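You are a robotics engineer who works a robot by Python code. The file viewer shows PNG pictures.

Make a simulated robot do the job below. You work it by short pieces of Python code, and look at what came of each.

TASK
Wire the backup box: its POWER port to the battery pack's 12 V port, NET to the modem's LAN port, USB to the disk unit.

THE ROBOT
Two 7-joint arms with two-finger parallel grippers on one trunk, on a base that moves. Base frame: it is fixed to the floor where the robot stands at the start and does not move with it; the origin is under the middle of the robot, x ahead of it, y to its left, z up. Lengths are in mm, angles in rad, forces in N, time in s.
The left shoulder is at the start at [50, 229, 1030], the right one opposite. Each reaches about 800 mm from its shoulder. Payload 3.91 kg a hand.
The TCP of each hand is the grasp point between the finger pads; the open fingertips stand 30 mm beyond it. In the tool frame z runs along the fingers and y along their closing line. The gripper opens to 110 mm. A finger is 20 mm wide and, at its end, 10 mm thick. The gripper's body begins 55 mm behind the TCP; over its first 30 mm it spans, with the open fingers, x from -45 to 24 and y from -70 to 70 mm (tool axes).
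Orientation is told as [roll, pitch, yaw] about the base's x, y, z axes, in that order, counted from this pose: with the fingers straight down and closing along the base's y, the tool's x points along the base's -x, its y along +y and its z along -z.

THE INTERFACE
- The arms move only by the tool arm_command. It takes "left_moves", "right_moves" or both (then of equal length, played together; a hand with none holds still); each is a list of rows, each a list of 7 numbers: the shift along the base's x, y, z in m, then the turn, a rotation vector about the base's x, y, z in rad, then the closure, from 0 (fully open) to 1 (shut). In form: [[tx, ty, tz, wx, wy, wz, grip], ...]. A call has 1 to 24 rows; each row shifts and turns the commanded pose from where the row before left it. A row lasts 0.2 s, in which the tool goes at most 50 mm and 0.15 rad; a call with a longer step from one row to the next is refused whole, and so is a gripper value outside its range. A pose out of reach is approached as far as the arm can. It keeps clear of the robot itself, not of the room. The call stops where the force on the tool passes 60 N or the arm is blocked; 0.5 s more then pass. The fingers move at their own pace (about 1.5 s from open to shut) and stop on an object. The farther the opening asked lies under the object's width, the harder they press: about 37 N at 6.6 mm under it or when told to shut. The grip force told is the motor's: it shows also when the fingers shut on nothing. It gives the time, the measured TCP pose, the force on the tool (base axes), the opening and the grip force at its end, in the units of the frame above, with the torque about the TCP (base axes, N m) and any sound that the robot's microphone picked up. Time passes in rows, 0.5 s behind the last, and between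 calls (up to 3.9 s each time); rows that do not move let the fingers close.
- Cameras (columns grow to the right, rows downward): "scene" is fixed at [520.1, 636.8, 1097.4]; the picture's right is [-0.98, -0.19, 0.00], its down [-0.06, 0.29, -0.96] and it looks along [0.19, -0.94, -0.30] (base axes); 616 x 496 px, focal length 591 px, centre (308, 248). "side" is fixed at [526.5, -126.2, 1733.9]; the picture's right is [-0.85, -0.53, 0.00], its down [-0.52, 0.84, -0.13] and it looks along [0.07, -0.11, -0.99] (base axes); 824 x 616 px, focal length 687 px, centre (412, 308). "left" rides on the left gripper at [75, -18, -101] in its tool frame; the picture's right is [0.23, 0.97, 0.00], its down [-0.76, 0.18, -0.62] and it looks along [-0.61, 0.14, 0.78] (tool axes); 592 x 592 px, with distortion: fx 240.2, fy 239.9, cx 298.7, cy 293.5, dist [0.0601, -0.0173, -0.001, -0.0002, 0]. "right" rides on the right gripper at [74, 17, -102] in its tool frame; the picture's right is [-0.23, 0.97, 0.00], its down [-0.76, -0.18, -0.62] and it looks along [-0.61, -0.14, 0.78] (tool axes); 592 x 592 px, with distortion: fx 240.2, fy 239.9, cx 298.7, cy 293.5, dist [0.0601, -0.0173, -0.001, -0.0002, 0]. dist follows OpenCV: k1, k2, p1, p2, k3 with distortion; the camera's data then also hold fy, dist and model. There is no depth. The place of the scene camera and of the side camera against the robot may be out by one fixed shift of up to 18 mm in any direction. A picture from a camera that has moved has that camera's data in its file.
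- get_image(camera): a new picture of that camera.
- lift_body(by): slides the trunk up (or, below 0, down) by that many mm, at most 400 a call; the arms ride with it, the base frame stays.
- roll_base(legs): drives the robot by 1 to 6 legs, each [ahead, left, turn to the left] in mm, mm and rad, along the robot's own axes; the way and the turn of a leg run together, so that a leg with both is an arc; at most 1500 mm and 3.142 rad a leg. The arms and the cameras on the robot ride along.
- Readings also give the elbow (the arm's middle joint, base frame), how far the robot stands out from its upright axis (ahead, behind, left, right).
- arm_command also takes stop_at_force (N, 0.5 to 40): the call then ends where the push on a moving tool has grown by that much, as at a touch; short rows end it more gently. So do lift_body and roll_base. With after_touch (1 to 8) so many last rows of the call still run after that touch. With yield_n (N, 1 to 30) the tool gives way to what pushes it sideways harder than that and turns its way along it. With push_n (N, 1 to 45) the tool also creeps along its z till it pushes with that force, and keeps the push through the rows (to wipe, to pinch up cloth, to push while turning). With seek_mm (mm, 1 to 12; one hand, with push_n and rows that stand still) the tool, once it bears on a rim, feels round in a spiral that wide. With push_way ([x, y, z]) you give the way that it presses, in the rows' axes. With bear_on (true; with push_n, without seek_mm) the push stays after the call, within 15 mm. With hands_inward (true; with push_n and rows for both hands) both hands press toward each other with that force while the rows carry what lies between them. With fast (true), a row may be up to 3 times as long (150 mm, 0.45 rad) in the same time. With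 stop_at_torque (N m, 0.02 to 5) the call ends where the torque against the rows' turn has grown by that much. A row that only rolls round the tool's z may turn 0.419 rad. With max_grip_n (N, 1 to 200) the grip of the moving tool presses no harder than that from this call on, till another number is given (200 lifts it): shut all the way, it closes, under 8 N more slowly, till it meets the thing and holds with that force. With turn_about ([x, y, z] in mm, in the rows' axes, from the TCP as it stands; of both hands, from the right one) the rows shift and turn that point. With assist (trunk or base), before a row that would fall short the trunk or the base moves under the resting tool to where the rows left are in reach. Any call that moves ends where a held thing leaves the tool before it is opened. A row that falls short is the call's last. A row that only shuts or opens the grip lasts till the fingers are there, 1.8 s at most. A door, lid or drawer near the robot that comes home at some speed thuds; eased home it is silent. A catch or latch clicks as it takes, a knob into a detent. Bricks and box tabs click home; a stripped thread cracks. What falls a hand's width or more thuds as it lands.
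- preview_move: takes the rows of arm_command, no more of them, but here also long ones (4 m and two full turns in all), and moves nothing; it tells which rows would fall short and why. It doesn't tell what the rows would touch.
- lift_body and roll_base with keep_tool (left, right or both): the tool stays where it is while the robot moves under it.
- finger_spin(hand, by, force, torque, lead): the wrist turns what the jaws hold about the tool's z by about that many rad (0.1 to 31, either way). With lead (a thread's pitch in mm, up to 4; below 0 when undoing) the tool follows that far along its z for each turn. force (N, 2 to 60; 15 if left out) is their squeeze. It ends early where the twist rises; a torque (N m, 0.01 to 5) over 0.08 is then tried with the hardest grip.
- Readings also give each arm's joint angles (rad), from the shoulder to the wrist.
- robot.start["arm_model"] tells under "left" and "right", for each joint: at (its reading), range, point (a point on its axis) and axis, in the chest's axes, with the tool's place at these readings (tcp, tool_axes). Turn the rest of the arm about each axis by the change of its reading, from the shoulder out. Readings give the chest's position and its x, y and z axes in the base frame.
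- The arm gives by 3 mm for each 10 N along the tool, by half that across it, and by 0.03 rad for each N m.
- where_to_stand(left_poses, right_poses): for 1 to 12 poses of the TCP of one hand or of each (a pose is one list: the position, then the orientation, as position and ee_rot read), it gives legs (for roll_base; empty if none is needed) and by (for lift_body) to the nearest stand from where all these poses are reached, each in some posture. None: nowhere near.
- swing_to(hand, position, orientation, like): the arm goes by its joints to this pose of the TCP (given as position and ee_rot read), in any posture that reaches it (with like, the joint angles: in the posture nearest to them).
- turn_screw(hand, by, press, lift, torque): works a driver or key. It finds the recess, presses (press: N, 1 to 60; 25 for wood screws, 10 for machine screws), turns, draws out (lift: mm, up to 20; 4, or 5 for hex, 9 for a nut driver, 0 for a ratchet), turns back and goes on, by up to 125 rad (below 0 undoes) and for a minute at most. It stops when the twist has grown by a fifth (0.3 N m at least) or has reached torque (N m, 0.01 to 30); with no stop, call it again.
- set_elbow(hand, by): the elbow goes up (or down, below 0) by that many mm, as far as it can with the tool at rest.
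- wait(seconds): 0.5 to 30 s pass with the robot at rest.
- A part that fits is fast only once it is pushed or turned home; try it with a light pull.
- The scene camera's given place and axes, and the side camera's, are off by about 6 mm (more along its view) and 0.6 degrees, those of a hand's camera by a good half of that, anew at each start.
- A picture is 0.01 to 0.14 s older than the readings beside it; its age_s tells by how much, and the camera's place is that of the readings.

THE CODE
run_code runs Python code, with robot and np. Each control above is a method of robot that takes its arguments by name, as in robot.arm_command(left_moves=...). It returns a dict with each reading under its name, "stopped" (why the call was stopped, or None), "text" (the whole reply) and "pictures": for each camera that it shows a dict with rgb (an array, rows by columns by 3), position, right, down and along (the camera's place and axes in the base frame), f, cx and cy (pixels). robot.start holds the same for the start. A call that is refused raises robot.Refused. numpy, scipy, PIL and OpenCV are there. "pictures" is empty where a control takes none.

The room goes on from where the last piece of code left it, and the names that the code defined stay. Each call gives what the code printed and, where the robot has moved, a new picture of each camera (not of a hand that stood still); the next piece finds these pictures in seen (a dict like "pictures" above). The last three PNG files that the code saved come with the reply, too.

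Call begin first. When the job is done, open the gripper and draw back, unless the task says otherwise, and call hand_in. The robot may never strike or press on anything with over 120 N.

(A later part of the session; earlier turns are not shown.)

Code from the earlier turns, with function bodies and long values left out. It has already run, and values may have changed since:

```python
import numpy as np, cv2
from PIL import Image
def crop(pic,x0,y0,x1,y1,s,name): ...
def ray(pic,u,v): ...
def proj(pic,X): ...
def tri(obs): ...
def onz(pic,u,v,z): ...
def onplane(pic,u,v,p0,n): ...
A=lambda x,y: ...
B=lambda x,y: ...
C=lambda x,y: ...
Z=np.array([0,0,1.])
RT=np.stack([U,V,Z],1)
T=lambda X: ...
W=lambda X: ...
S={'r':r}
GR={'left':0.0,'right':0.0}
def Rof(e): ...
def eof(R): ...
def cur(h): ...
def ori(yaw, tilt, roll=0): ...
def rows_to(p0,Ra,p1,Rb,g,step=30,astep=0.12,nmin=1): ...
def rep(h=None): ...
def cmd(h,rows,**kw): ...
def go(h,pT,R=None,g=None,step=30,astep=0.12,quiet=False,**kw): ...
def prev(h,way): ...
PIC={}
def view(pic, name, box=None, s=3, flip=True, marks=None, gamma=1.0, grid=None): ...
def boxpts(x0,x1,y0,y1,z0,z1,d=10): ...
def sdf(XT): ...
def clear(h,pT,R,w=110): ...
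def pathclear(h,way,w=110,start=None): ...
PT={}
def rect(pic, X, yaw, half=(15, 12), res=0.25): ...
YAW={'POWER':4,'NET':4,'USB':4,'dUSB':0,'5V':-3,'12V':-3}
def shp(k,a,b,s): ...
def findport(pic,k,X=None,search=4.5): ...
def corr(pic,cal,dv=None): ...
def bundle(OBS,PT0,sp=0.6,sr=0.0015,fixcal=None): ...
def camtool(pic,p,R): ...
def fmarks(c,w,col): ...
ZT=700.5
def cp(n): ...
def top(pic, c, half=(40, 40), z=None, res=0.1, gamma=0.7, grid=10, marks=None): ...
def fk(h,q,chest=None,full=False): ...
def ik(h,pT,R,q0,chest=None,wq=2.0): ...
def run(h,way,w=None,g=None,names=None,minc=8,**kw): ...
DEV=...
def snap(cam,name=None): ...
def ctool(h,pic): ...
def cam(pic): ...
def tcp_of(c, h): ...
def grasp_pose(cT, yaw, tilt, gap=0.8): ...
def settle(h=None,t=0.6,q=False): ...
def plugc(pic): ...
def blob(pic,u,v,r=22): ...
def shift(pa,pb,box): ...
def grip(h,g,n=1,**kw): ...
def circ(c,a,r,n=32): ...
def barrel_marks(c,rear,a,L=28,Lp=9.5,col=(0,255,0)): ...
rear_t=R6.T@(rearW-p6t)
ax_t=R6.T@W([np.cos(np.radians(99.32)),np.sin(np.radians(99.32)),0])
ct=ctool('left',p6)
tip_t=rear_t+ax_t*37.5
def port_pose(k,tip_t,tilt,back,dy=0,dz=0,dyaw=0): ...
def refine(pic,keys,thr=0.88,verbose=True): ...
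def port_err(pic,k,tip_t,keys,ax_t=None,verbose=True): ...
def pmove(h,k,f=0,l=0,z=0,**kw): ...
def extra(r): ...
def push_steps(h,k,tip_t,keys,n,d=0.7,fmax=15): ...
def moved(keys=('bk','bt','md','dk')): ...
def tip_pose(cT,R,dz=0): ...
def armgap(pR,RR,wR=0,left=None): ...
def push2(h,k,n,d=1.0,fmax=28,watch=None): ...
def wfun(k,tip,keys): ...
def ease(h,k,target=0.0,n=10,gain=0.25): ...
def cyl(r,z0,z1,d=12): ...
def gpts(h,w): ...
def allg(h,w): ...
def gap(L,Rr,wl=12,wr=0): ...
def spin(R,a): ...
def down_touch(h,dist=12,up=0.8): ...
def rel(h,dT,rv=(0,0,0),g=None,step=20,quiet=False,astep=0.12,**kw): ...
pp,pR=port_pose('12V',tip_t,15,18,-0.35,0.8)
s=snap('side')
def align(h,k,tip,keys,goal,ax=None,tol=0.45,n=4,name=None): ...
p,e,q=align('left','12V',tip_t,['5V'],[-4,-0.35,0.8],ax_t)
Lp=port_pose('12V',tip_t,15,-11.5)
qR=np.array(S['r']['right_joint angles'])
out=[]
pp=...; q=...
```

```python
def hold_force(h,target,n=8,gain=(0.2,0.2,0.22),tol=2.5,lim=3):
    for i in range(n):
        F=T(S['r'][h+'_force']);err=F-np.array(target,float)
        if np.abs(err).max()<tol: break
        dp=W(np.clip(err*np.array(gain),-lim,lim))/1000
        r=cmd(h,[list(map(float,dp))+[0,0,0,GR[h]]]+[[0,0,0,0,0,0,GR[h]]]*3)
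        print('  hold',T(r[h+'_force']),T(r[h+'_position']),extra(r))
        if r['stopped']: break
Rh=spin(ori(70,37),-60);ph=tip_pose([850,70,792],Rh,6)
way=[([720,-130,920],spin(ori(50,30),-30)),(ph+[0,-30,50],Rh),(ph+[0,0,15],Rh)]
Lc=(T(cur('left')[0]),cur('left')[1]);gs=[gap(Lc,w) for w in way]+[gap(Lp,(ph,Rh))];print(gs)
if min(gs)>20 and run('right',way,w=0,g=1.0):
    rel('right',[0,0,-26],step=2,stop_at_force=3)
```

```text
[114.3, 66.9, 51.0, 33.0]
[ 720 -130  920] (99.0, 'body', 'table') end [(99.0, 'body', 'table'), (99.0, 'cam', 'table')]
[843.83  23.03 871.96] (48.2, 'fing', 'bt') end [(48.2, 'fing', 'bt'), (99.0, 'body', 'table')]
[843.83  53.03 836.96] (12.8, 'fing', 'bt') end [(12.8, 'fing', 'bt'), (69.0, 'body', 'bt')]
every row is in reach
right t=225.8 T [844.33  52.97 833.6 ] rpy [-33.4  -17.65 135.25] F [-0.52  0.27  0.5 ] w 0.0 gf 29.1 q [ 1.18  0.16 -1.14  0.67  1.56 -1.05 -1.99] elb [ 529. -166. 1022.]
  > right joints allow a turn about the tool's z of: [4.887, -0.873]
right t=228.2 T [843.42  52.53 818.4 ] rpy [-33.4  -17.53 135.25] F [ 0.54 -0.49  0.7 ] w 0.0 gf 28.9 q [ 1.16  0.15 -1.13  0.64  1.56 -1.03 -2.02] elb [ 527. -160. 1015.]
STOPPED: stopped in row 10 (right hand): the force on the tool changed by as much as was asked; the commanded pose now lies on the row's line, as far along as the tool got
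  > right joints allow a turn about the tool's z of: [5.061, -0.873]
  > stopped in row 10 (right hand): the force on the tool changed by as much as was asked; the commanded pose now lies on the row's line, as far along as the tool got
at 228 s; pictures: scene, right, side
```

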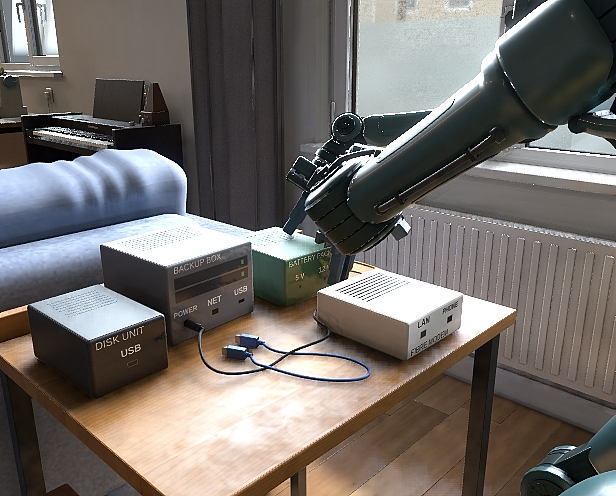

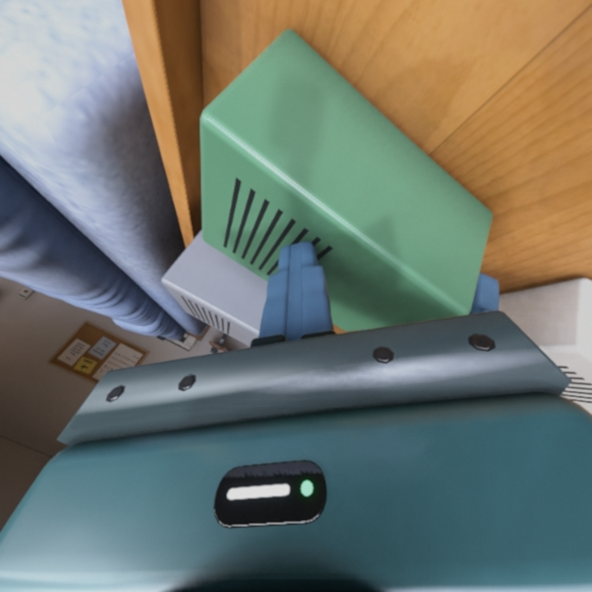

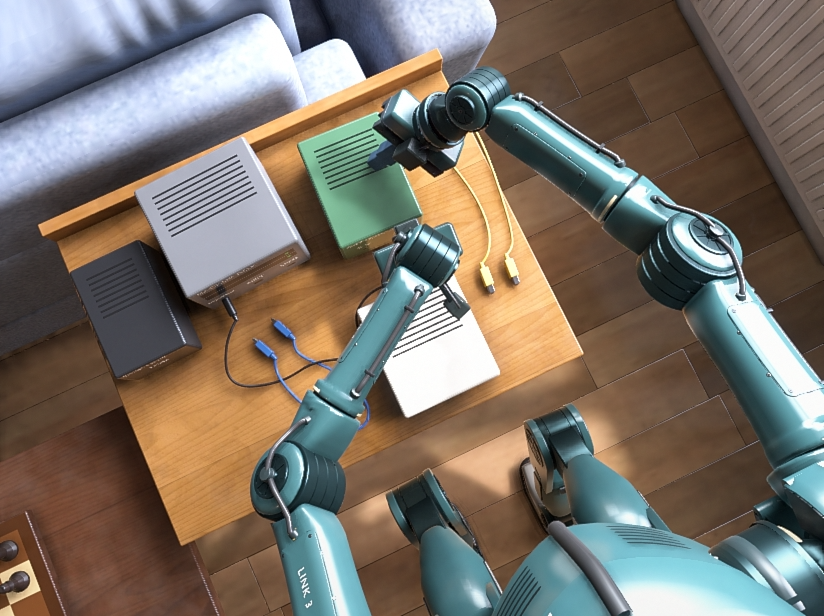

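```python
hold_force('right',[2,0,28],n=10)
p,e,q=align('left','12V',tip_t,['5V'],[-3.5,-0.35,0.8],ax_t,n=3,tol=0.6)
pmove('left','12V',12,0,0,step=1,stop_at_force=4);settle();p=snap('left','p4')
e,q=port_err(p,'12V',tip_t,['5V'],ax_t)
view(p,'a.png',(240,200,380,320),8,gamma=0.6,marks=barrel_marks(ct,rear_t,ax_t)+[(proj(q,PT['12V']),(255,255,0))]);
```

```text
hold [-3.08 -1.1   4.6 ] [843.48  52.44 818.3 ] []
  hold [ 0.43 -1.26  9.2 ] [843.25  52.42 818.2 ] []
  hold [-2.04 -1.27 14.6 ] [843.17  52.37 818.  ] []
  hold [-0.87 -1.25 18.3 ] [843.    52.26 817.9 ] []
  hold [ 1.23 -0.65 21.7 ] [842.26  52.51 817.6 ] []
  hold [-0.41 -2.73 25.5 ] [842.26  52.51 817.6 ] []
  hold [ 1.47 -0.85 23.3 ] [842.17  52.45 817.6 ] []
  hold [ 0.77 -0.11 25.8 ] [842.23  52.37 817.5 ] []
   5V ncc 0.91 off [0.35 0.3 ]
   pose shift [0.04 0.33 0.25] [ 0.01 -0.01  0.  ] res [0.03 0.03]
tip rel port (fwd,left,up): [-5.46 -0.45  2.7 ] axis yaw 0.06 pitch 0.39
tip rel port (fwd,left,up): [-2.98 -0.17 -1.04] axis yaw 0.01 pitch 0.45
tip rel port (fwd,left,up): [-3.17 -0.31  1.53] axis yaw -0.03 pitch 0.42
left t=240.4 T [719.82  72.57 757.3 ] rpy [  0.17 -15.18  -2.89] F [-1.74  1.27  2.9 ] w 10.9 gf 37.2 q [ 0.92  0.04 -1.19  1.17  0.63 -1.43  0.96] elb [495. 320. 951.]
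STOPPED: stopped in row 4 (left hand): the force on the tool changed by as much as was asked; the commanded pose now lies on the row's line, as far along as the tool got
  > left joints allow a turn about the tool's z of: [4.189, -2.618]
  > stopped in row 4 (left hand): the force on the tool changed by as much as was asked; the commanded pose now lies on the row's line, as far along as the tool got
left t=241.1 T [719.82  72.57 757.3 ] rpy [  0.17 -15.18  -2.89] F [-1.88  1.3   3.2 ] w 10.9 gf 37.1 q [ 0.92  0.04 -1.19  1.17  0.63 -1.43  0.96] elb [493. 322. 951.]
right t=241.1 T [844.29  50.95 818.3 ] rpy [-34.95 -17.42 135.76] F [-0.16 -0.69  3.7 ] w 0.0 gf 28.5 q [ 1.14  0.16 -1.11  0.66  1.55 -1.01 -2.04] elb [ 521. -167. 1011.]
   5V ncc 0.93 off [1.21 0.99]
   pose shift [0.1  1.14 0.85] [ 0.03 -0.03  0.01] res [0.1  0.08]
tip rel port (fwd,left,up): [ 0.79 -0.57  1.46] axis yaw 0.06 pitch 0.41
at 241 s; pictures: scene, left, side, a.png
```

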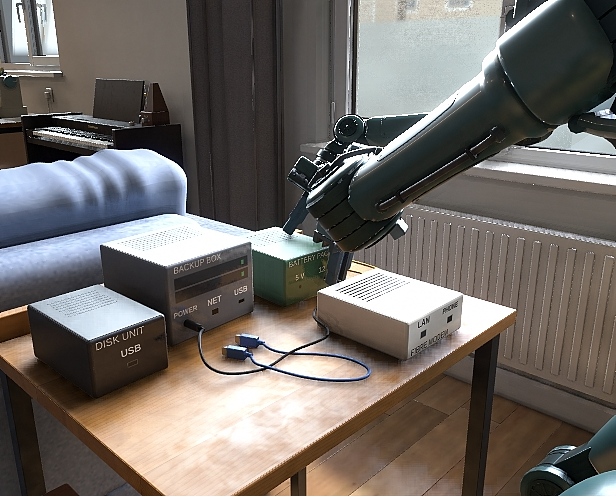

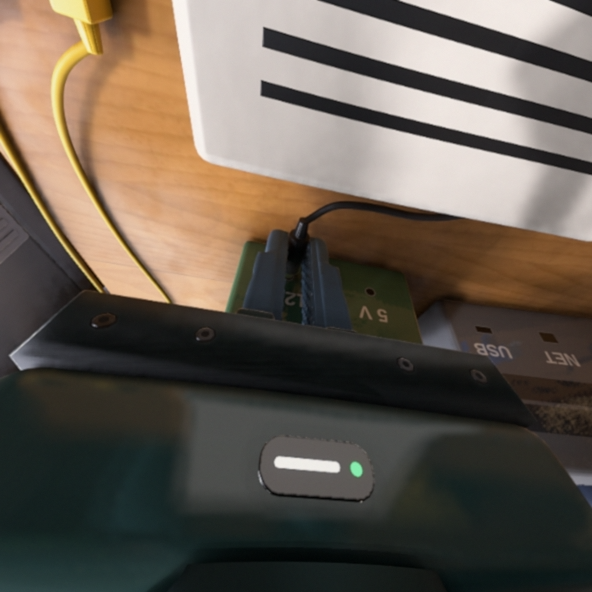

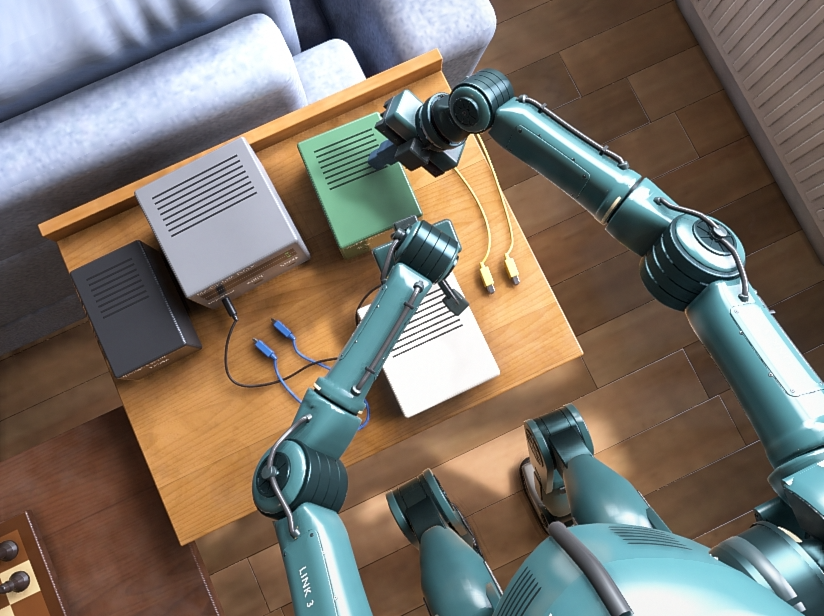

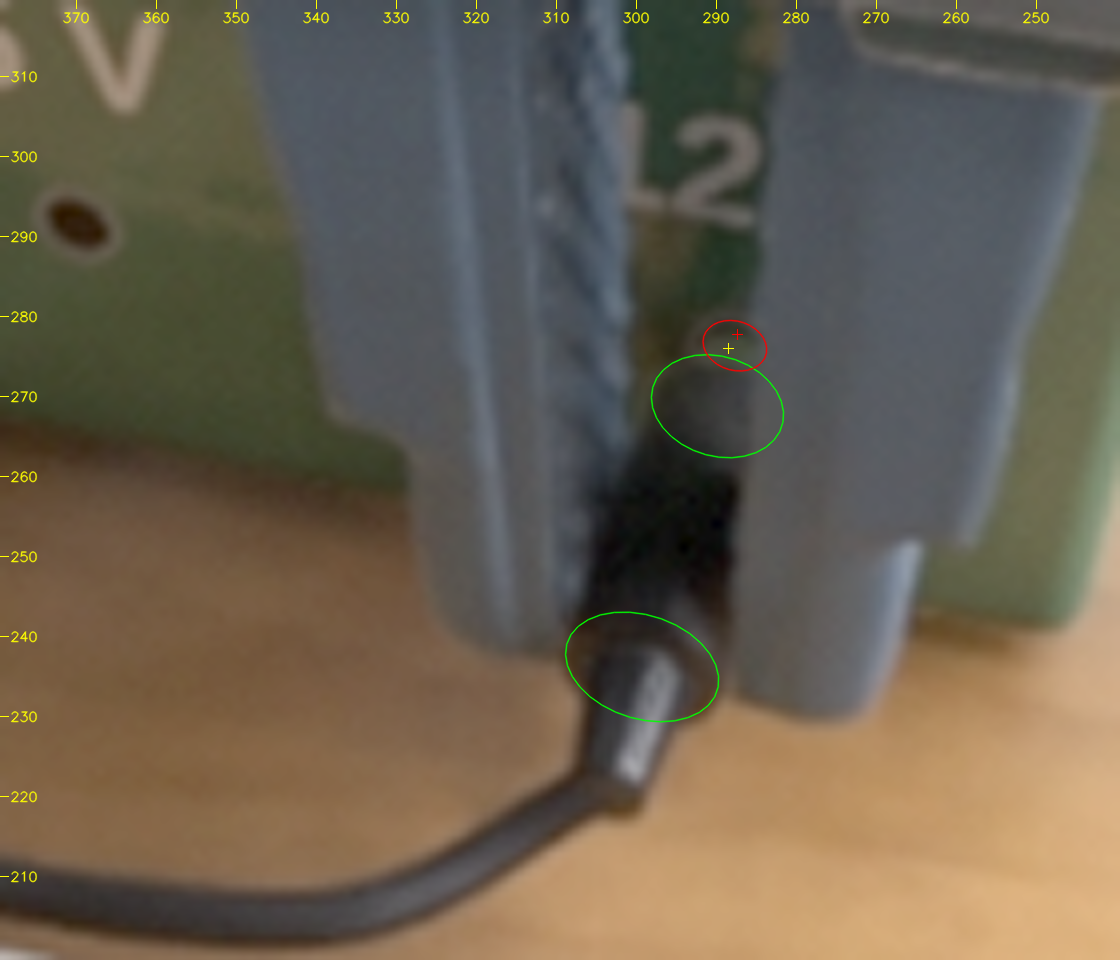

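```python
r=cmd('right',[[0,0,0,0,0,0,1.0]]*10,push_n=28,push_way=[0,0,-1],bear_on=True);rep()
def push3(h,k,n,d=1.2,fmax=28,watch=None,comply=0.12):
    nn=np.array([np.cos(np.radians(YAW[k])),np.sin(np.radians(YAW[k])),0]);l=np.array([-nn[1],nn[0],0]);o='right' if h=='left' else 'left'
    snapd=False
    for i in range(n):
        F=T(S['r'][h+'_force']);fl=np.array([F@l,F[2]]);fl=np.sign(fl)*np.maximum(np.abs(fl)-1.5,0);c=np.clip(fl*comply,-0.6,0.6)
        dp=W(nn*d+l*c[0]+Z*c[1])/1000
        r=cmd(h,[list(map(float,dp))+[0,0,0,GR[h]]]+[[0,0,0,0,0,0,GR[h]]]*3)
        F=T(r[h+'_force']);F=np.array([F@nn,F@l,F[2]]);p=snap(h);pt_,R=tcp_of(cam(p),h)
        print(i,'F',F.round(1),'Fo',T(r[o+'_force']).round(1),'along %.1f'%(T(pt_-PT[k])@nn),extra(r),watch(p) if watch else '')
        if any('heard' in x for x in extra(r)): snapd=True;fmax=min(fmax,abs(F[0])+3)
        if r['stopped'] or abs(F[0])>fmax or np.linalg.norm(F)>fmax+6: break
    return p
pmove('left','12V',0,0.2,0.9,quiet=True)
p=push3('left','12V',6,1.0,9,wfun('12V',tip_t,['5V']))
view(p,'a.png',(240,200,380,320),8,gamma=0.6,marks=barrel_marks(ct,rear_t,ax_t));
```

```text
left t=243.2 T [719.31  73.2  758.6 ] rpy [  0.11 -15.24  -2.95] F [-0.38  1.18  0.4 ] w 10.9 gf 37.1 q [ 0.92  0.04 -1.19  1.16  0.63 -1.42  0.96] elb [496. 320. 949.]
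right t=243.2 T [844.06  50.57 817.8 ] rpy [-35.92 -17.53 136.22] F [-8.84 -6.23 27.9 ] w 0.0 gf 28.3 q [ 1.13  0.15 -1.09  0.64  1.56 -1.   -2.07] elb [ 523. -163. 1011.]
  > right joints allow a turn about the tool's z of: [5.061, -0.873]
0 F [ 0.2  0.  -0.5] Fo [-8.3 -5.4 28.5] along -32.0 [] [array([369.02, 291.  ])]
1 F [-1.1 -1.2 -1.8] Fo [-8.1 -5.8 27.8] along -31.8 [] [array([369.6, 291.1])]
2 F [-2.2  0.5 -2.6] Fo [-8.6 -4.8 27.8] along -30.2 [] [array([370.04, 290.67])]
3 F [-2.5  0.6 -2.6] Fo [-8.7 -4.7 28.3] along -29.7 [] [array([370.38, 290.23])]
4 F [-3.7  0.4 -1.6] Fo [-9.  -6.1 28.2] along -28.7 [] [array([370.89, 289.62])]
5 F [-5.   2.  -1.8] Fo [-7.  -5.6 27.4] along -28.8 [] [array([371.01, 289.41])]
at 249 s; pictures: scene, side, a.png
```

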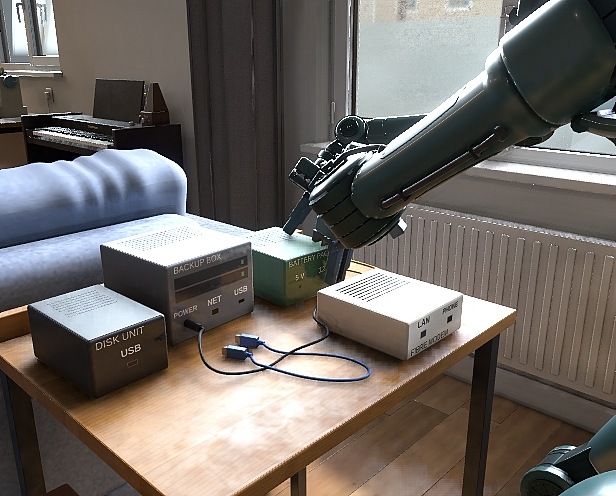

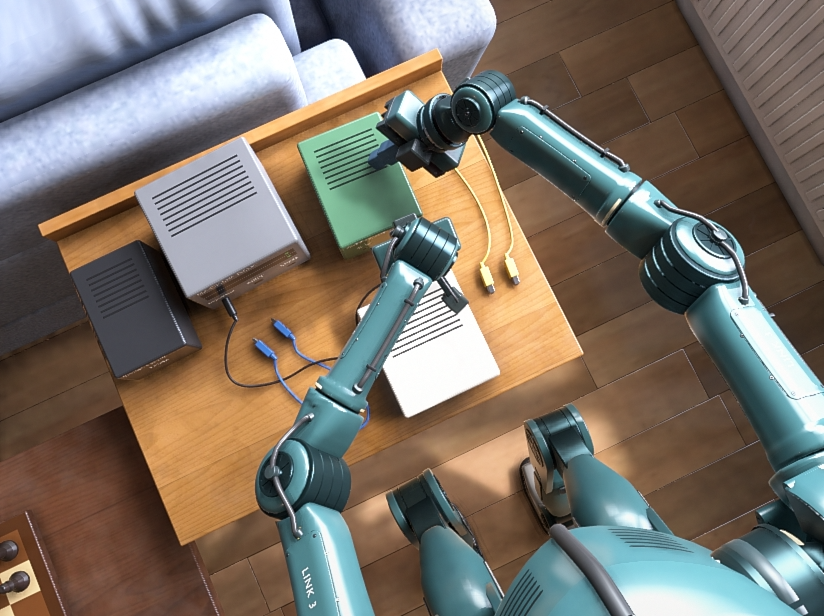

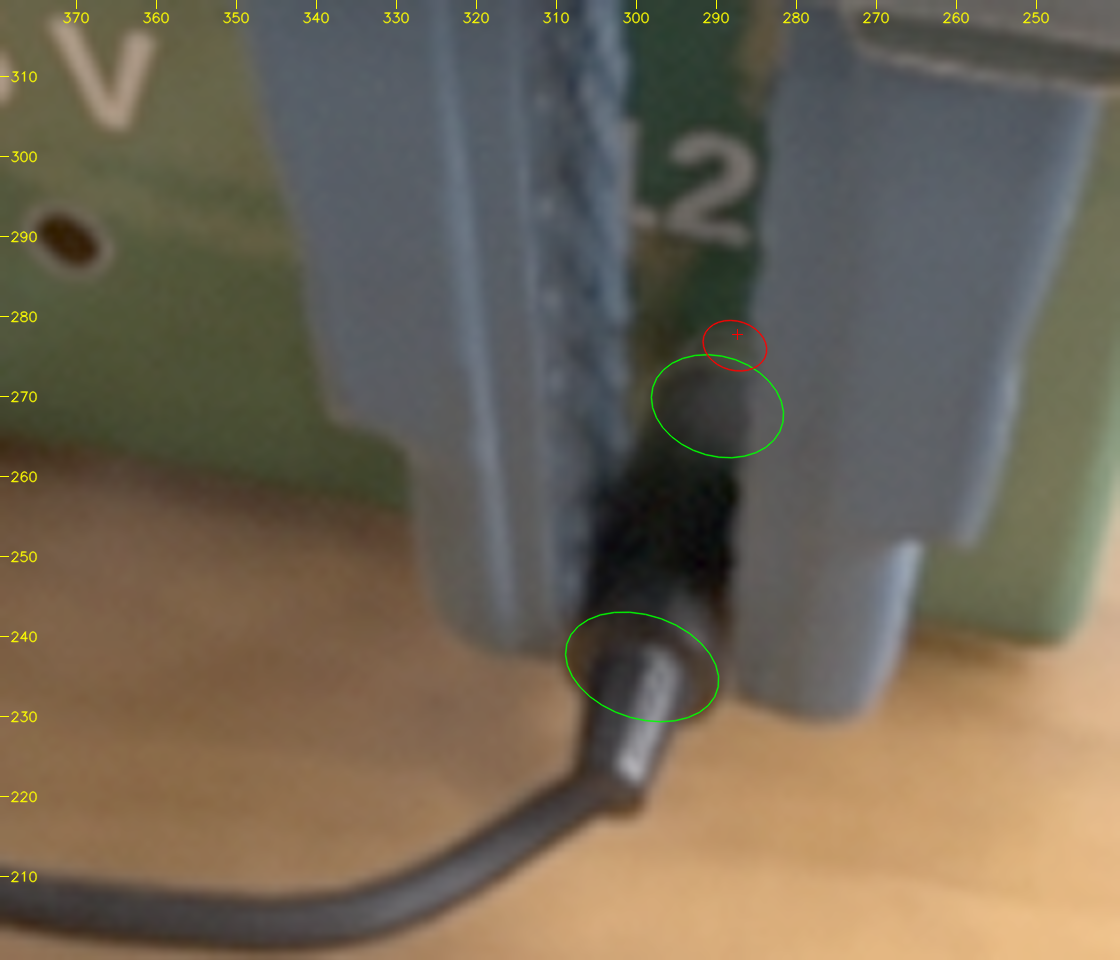

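```python
p=push3('left','12V',20,1.3,27,wfun('12V',tip_t,['5V']));moved(('bt','bk','dk'))
view(p,'a.png',(240,200,380,320),8,gamma=0.6,marks=barrel_marks(ct,rear_t,ax_t));
```

```text
0 F [-5.9  1.  -0.6] Fo [-8.4 -5.  28.5] along -27.9 [] [array([371.63, 288.82])]
1 F [-7.7  0.4 -0.1] Fo [-6.9 -4.7 27.6] along -27.6 [] [array([372.02, 288.33])]
2 F [-8.8  0.9  0.2] Fo [-8.2 -5.5 27.3] along -28.0 [] [array([372.13, 288.13])]
3 F [-10.1   0.   -1.4] Fo [-7.3 -5.  27.5] along -25.7 [] [array([372.57, 287.5 ])]
4 F [-10.2   1.   -0.8] Fo [-7.5 -4.8 27.3] along -23.9 [] [array([374.01, 285.5 ])]
5 F [-8.9  0.2 -2.7] Fo [-7.1 -5.8 26.8] along -23.0 ['heard: snap'] [array([374.88, 284.57])]
6 F [-11.2   1.1  -1.8] Fo [-7.6 -5.4 27.2] along -21.2 [] [array([375.65, 283.6 ])]
7 F [-15.8   1.5   1.6] Fo [-6.6 -4.4 26.7] along -21.5 [] [array([375.68, 283.43])]
device shift mm (side view px axes) {'bt': '?', 'bk': array([-0.94, -1.47]), 'dk': array([-0.06,  0.01])}
at 256 s; pictures: scene, left, side, a.png
```

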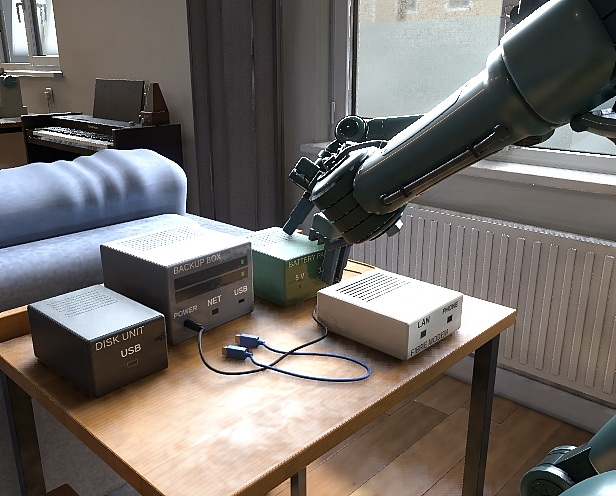

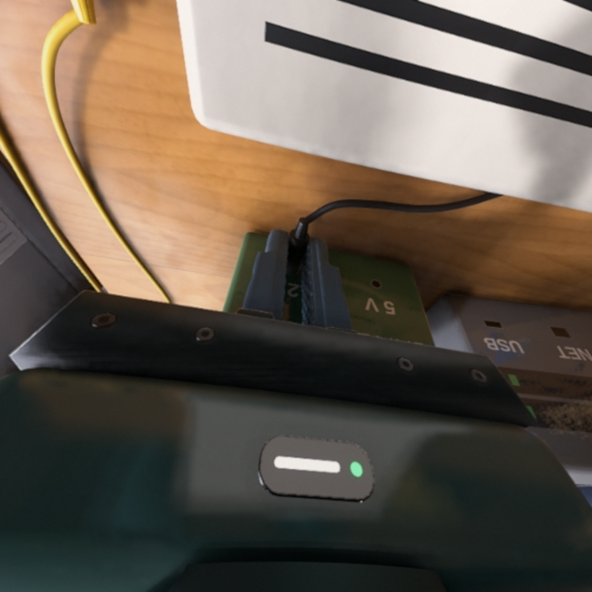

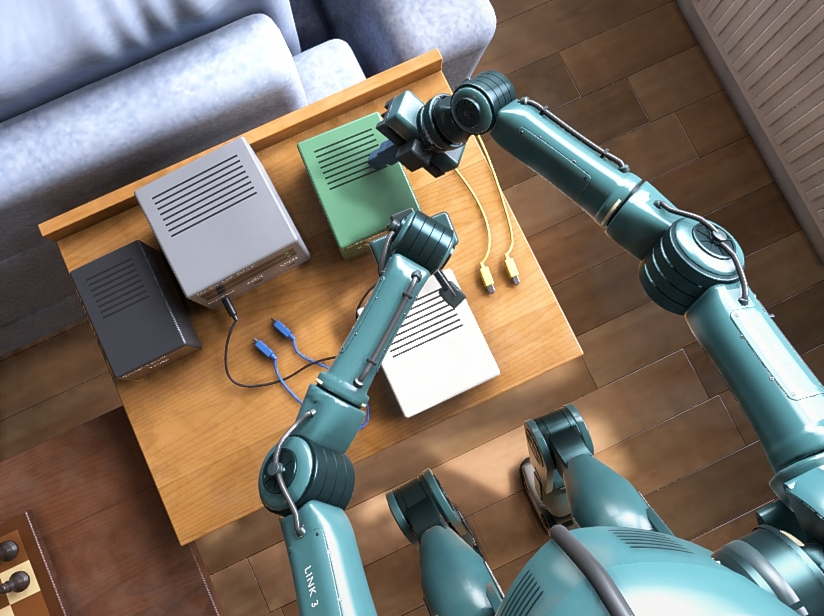

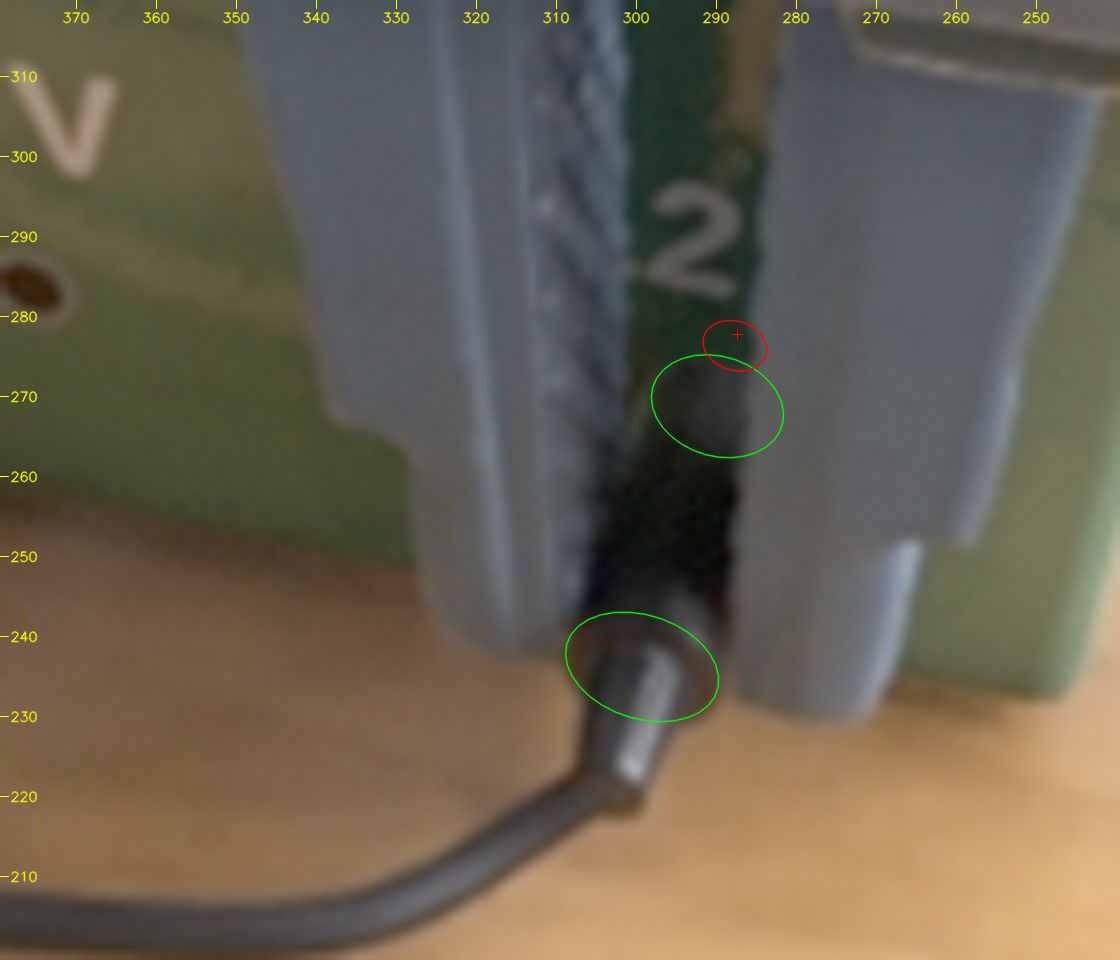

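```python
p=push3('left','12V',2,1.0,21,wfun('12V',tip_t,['5V']))
ease('left','12V',0);ease('left','12V',4.0)
p=snap('left');print('pulled',wfun('12V',tip_t,['5V'])(p))
ease('left','12V',0)
grip('left',1-24/110)
rel('left',[-8,0,28],step=7,quiet=True);rel('left',[-10,0,40],step=15);snap('left','q2')
rel('right',[0,0,25],step=8,quiet=True);rel('right',[-40,-70,60],step=20)
moved(('bk','dk'))
view(PIC['q2'],'a.png',(220,150,380,300),7,gamma=0.6);
```

```text
0 F [-16.7   2.    1.8] Fo [-6.  -4.8 26.2] along -21.5 [] [array([375.63, 283.42])]
1 F [-19.5   2.3   2.5] Fo [-6.6 -5.4 25.5] along -21.7 [] [array([375.66, 283.36])]
  ease [-12.89   2.24  -0.3 ] []
  ease [-4.92  0.59 -1.6 ] []
  ease [-1.89 -1.31 -1.5 ] []
  ease [ 1.2  -2.94 -1.  ] []
  ease [-0.06 -3.94 -0.7 ] []
  ease [ 1.88 -2.35 -0.6 ] []
  ease [ 2.68 -1.06 -1.3 ] []
pulled [array([375.63, 283.77])]
  ease [ 1.98  1.01 -0.5 ] []
  ease [ 0.52  0.48 -0.2 ] []
left t=267.3 T [729.05  72.33 757.8 ] rpy [  0.06 -15.64  -2.95] F [0. 0. 0.] w 24.1 gf 0.0 q [ 0.93  0.03 -1.18  1.11  0.63 -1.41  0.93] elb [495. 315. 954.]
  > left joints allow a turn about the tool's z of: [4.189, -2.618]
left t=269.7 T [710.04  72.   825.6 ] rpy [  0.06 -15.76  -2.95] F [ 0.52 -1.21  0.5 ] w 24.1 gf 0.1 q [ 0.98  0.07 -1.13  1.34  0.67 -1.61  0.99] elb [507. 328. 964.]
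  > left joints allow a turn about the tool's z of: [4.189, -2.618]
right t=272.4 T [804.12 -19.31 885.  ] rpy [-34.84 -17.48 135.71] F [ 0.57 -0.35  0.2 ] w 0.0 gf 28.6 q [ 1.13  0.51 -1.08  1.17  1.55 -1.12 -1.81] elb [ 494. -266. 1020.]
  > right joints allow a turn about the tool's z of: [4.712, -1.047]
device shift mm (side view px axes) {'bk': array([-0.96, -1.47]), 'dk': array([-0.07,  0.07])}
at 272 s; pictures: scene, right, left, side, a.png
```

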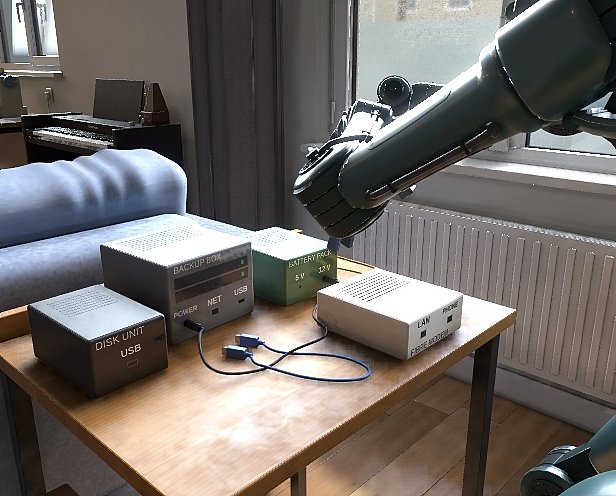

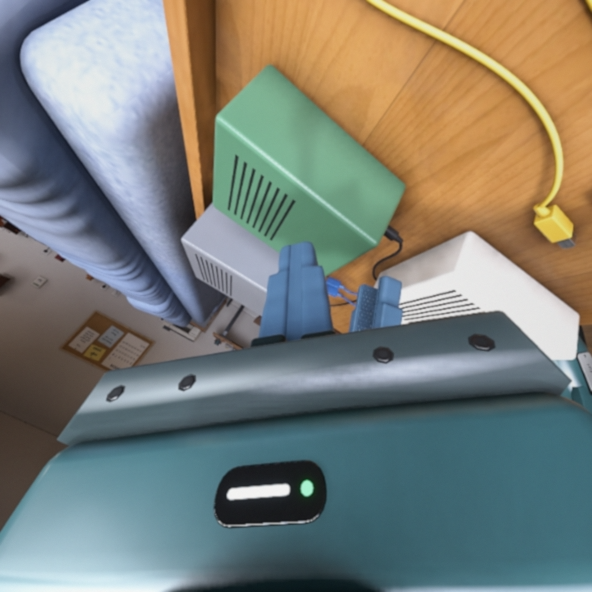

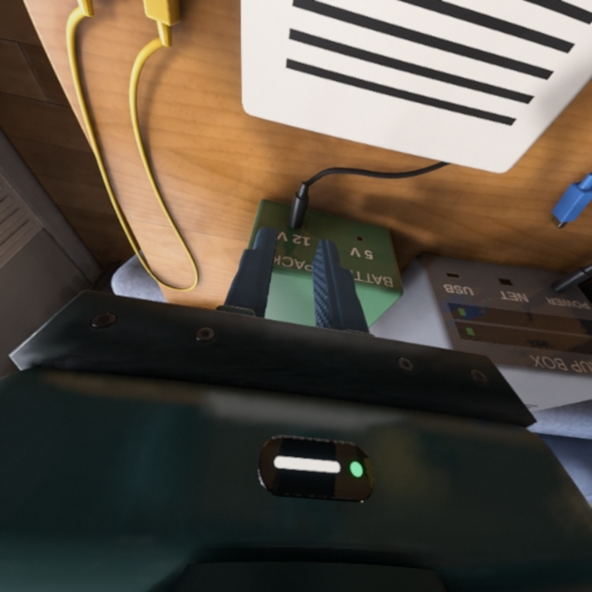

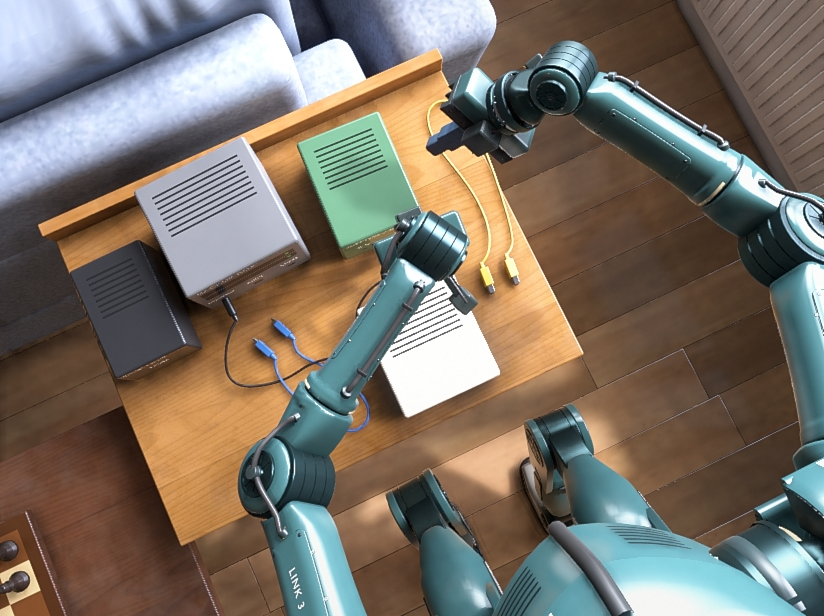

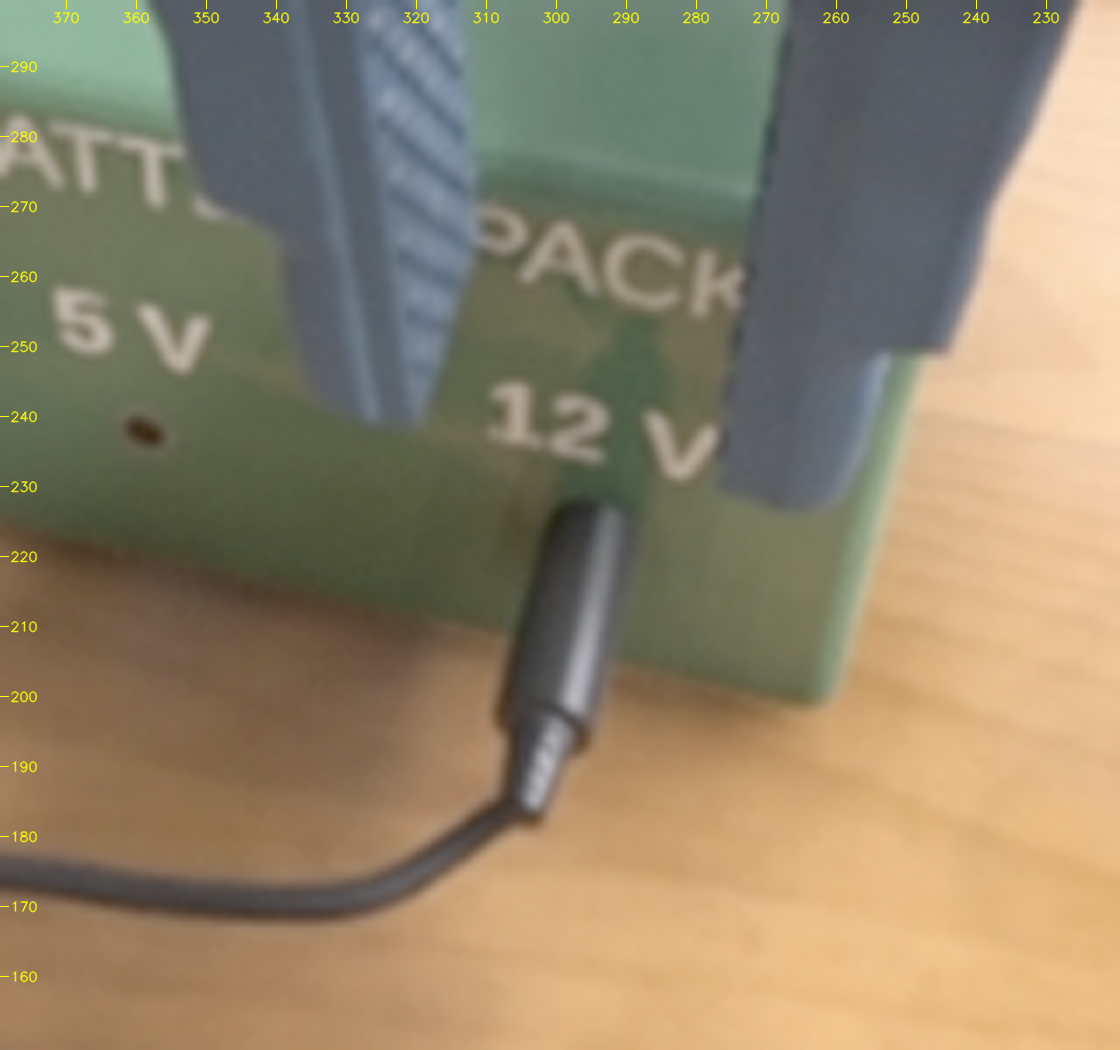

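```python
run('left',[([650,200,880],ori(0,10)),([660,330,830],ori(10,0))],g=1-36/110,names=[None,'q3'])
run('right',[([760,-40,880],ori(90,20)),([725,-15,810],ori(90,22))],w=110,g=0.0,names=[None,'rq1'])
p=PIC['rq1'];uv=proj(cam(p),PT['12V']);print(uv)
view(p,'a.png',(uv[0]-50,uv[1]-40,uv[0]+70,uv[1]+40),9,gamma=0.6);moved()
```

```text
[650 200 880] (22.4, 'fing', 'bt') end [(83.7, 'fing', 'md'), (109.7, 'fing', 'bt')]
[660 330 830] (76.3, 'fing', 'md') end [(90.5, 'fing', 'dk'), (98.2, 'body', 'bk')]
every row is in reach
left t=276.2 T [656.71 332.65 828.6 ] rpy [0.11 0.29 9.77] F [ 0.06  0.28 -0.3 ] w 35.8 gf 0.1 q [ 0.87  0.77 -0.97  1.71  1.1  -1.7   0.94] elb [431. 529. 989.]
  > left joints allow a turn about the tool's z of: [4.014, -2.269]
[760 -40 880] (73.0, 'fing', 'bt') end [(84.9, 'fing', 'bt'), (99.0, 'body', 'table')]
[725 -15 810] (32.5, 'fing', 'bt') end [(32.5, 'fing', 'bt'), (37.9, 'fing', 'md')]
every row is in reach
right t=279.2 T [728.55 -13.48 809.4 ] rpy [  0.06 -22.12  90.44] F [ 0.79 -0.33 -0.3 ] w 110.3 gf 0.0 q [ 1.08  0.5  -1.23  1.28  1.45 -1.29 -0.92] elb [ 490. -267. 1005.]
  > right joints allow a turn about the tool's z of: [4.014, -2.094]
[286.66 268.63]
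device shift mm (side view px axes) {'bk': array([-0.95, -1.49]), 'bt': array([-0.17, -0.05]), 'md': array([-0.26,  0.18]), 'dk': array([-0.03,  0.04])}
at 279 s; pictures: scene, right, left, side, a.png
```

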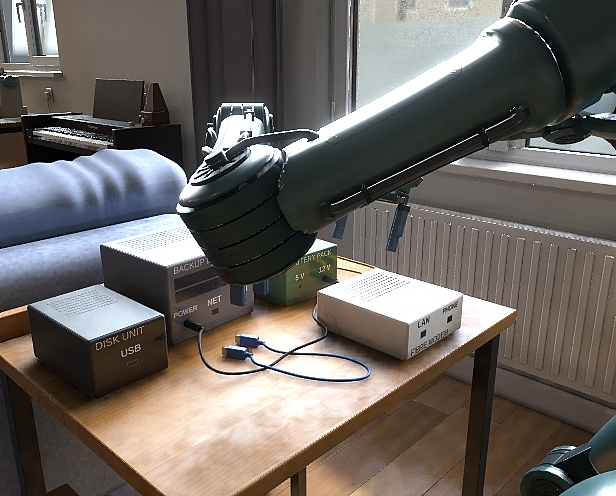

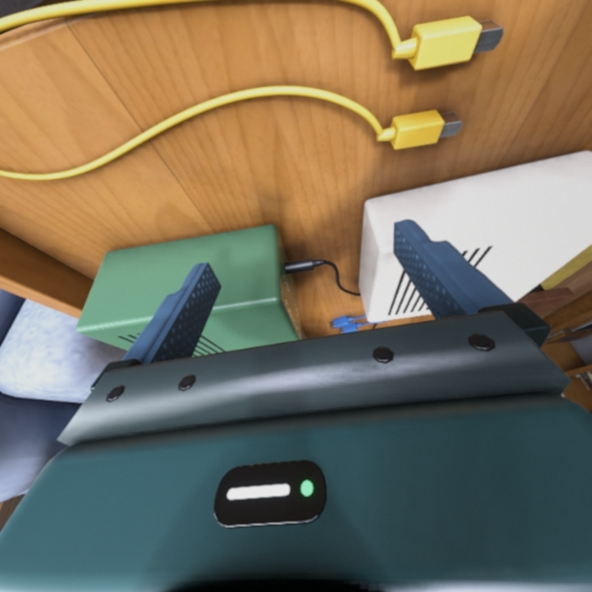

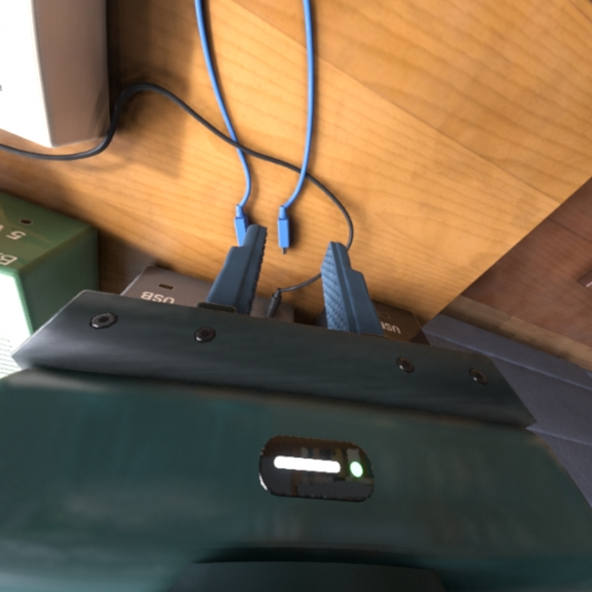

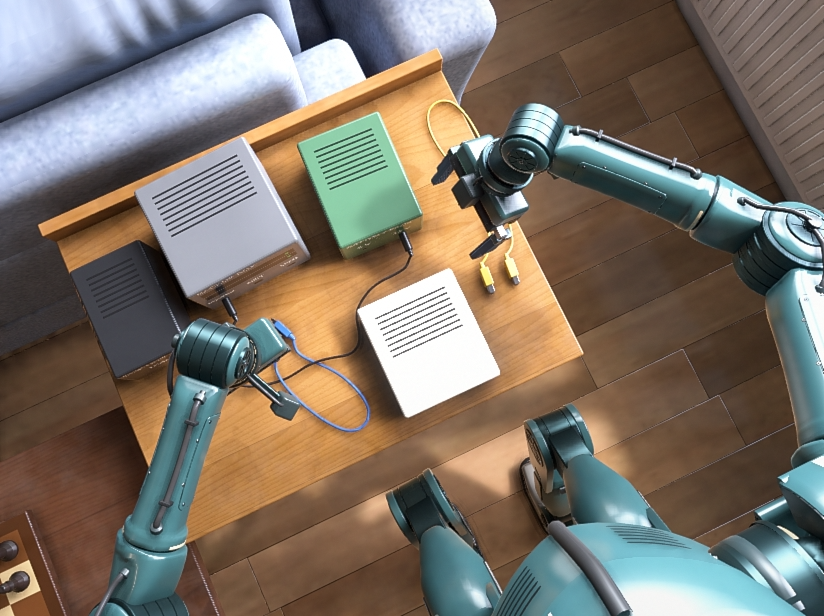

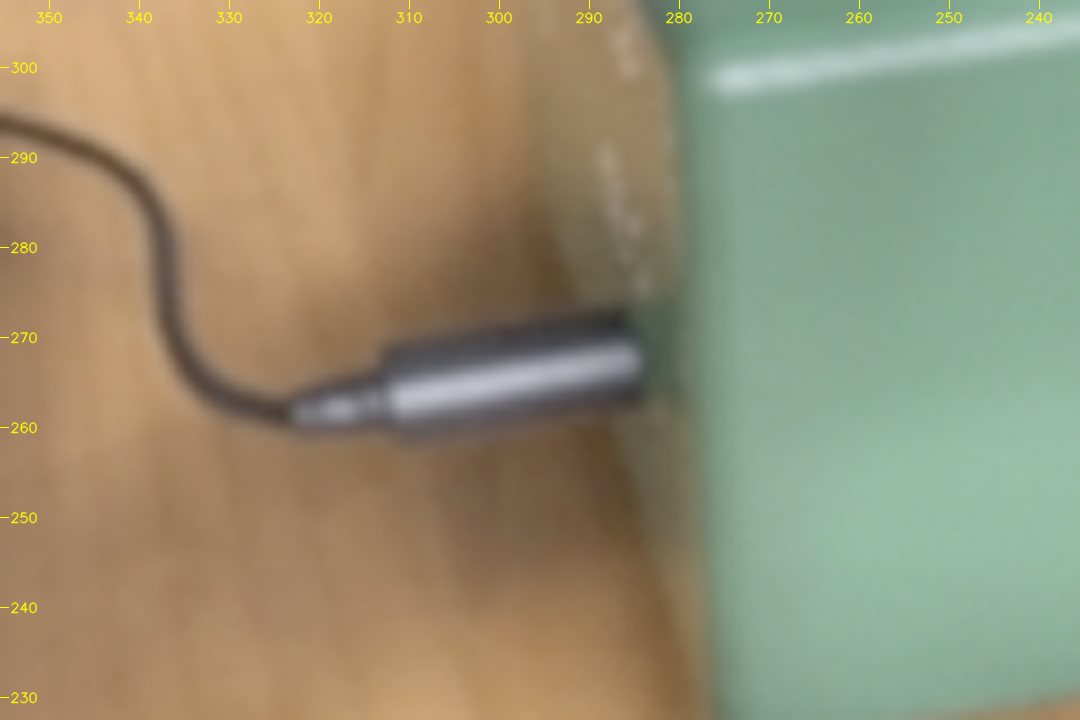

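```python
run('right',[([680,-40,830],ori(85,5)),([635,-35,765],ori(85,0))],w=4,g=1-4/110)
settle(q=True);p=snap('right','ry2');c=cam(p)
def boxlines(c,yaw,size,z0=None):
    # table-frame box outline as polylines (base coords); c = centre (u,v), size = (L,W,H)
    z0=ZT if z0 is None else z0
    a=np.array([np.cos(np.radians(yaw)),np.sin(np.radians(yaw)),0]);l=np.array([-a[1],a[0],0]);L,Wd,H=size;c=np.array([c[0],c[1],z0])
    sq=[c+a*L/2*i+l*Wd/2*j for i,j in ((1,1),(1,-1),(-1,-1),(-1,1),(1,1))]
    return [np.array(sq)@RT.T,(np.array(sq)+Z*H)@RT.T]+[np.array([x,x+Z*H])@RT.T for x in sq[:4]]
def bm(cm,*a,col=(255,0,0),**k): return [(proj(cm,x),col) for x in boxlines(*a,**k)]
view(p,'a.png',(240,150,350,290),8,gamma=0.8,marks=bm(c,(636,-15.5),175,(28,11.5,16))+bm(c,(632,-53.5),175,(28,11.5,16)))
Image.fromarray(top(c,(632,-35),(35,40),z=ZT+16)).save('b.png');print(T(tcp_of(c,'right')[0]))
```

```text
[680 -40 830] (34.2, 'fing', 'bt') end [(73.0, 'fing', 'md'), (89.5, 'fing', 'bt')]
[635 -35 765] (34.5, 'fing', 'table') end [(34.5, 'fing', 'table'), (59.4, 'fing', 'md')]
every row is in reach
right t=281.3 T [631.25 -33.83 764.9 ] rpy [ 0.34 -0.4  85.  ] F [-0.76  0.47 -0.5 ] w 3.1 gf 0.0 q [ 1.06  0.58 -1.45  1.66  1.14 -1.44 -0.41] elb [ 477. -286. 1001.]
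  > right joints allow a turn about the tool's z of: [4.189, -2.618]
[632.12 -34.01 765.12]
at 282 s; pictures: scene, right, side, a.png, b.png
```

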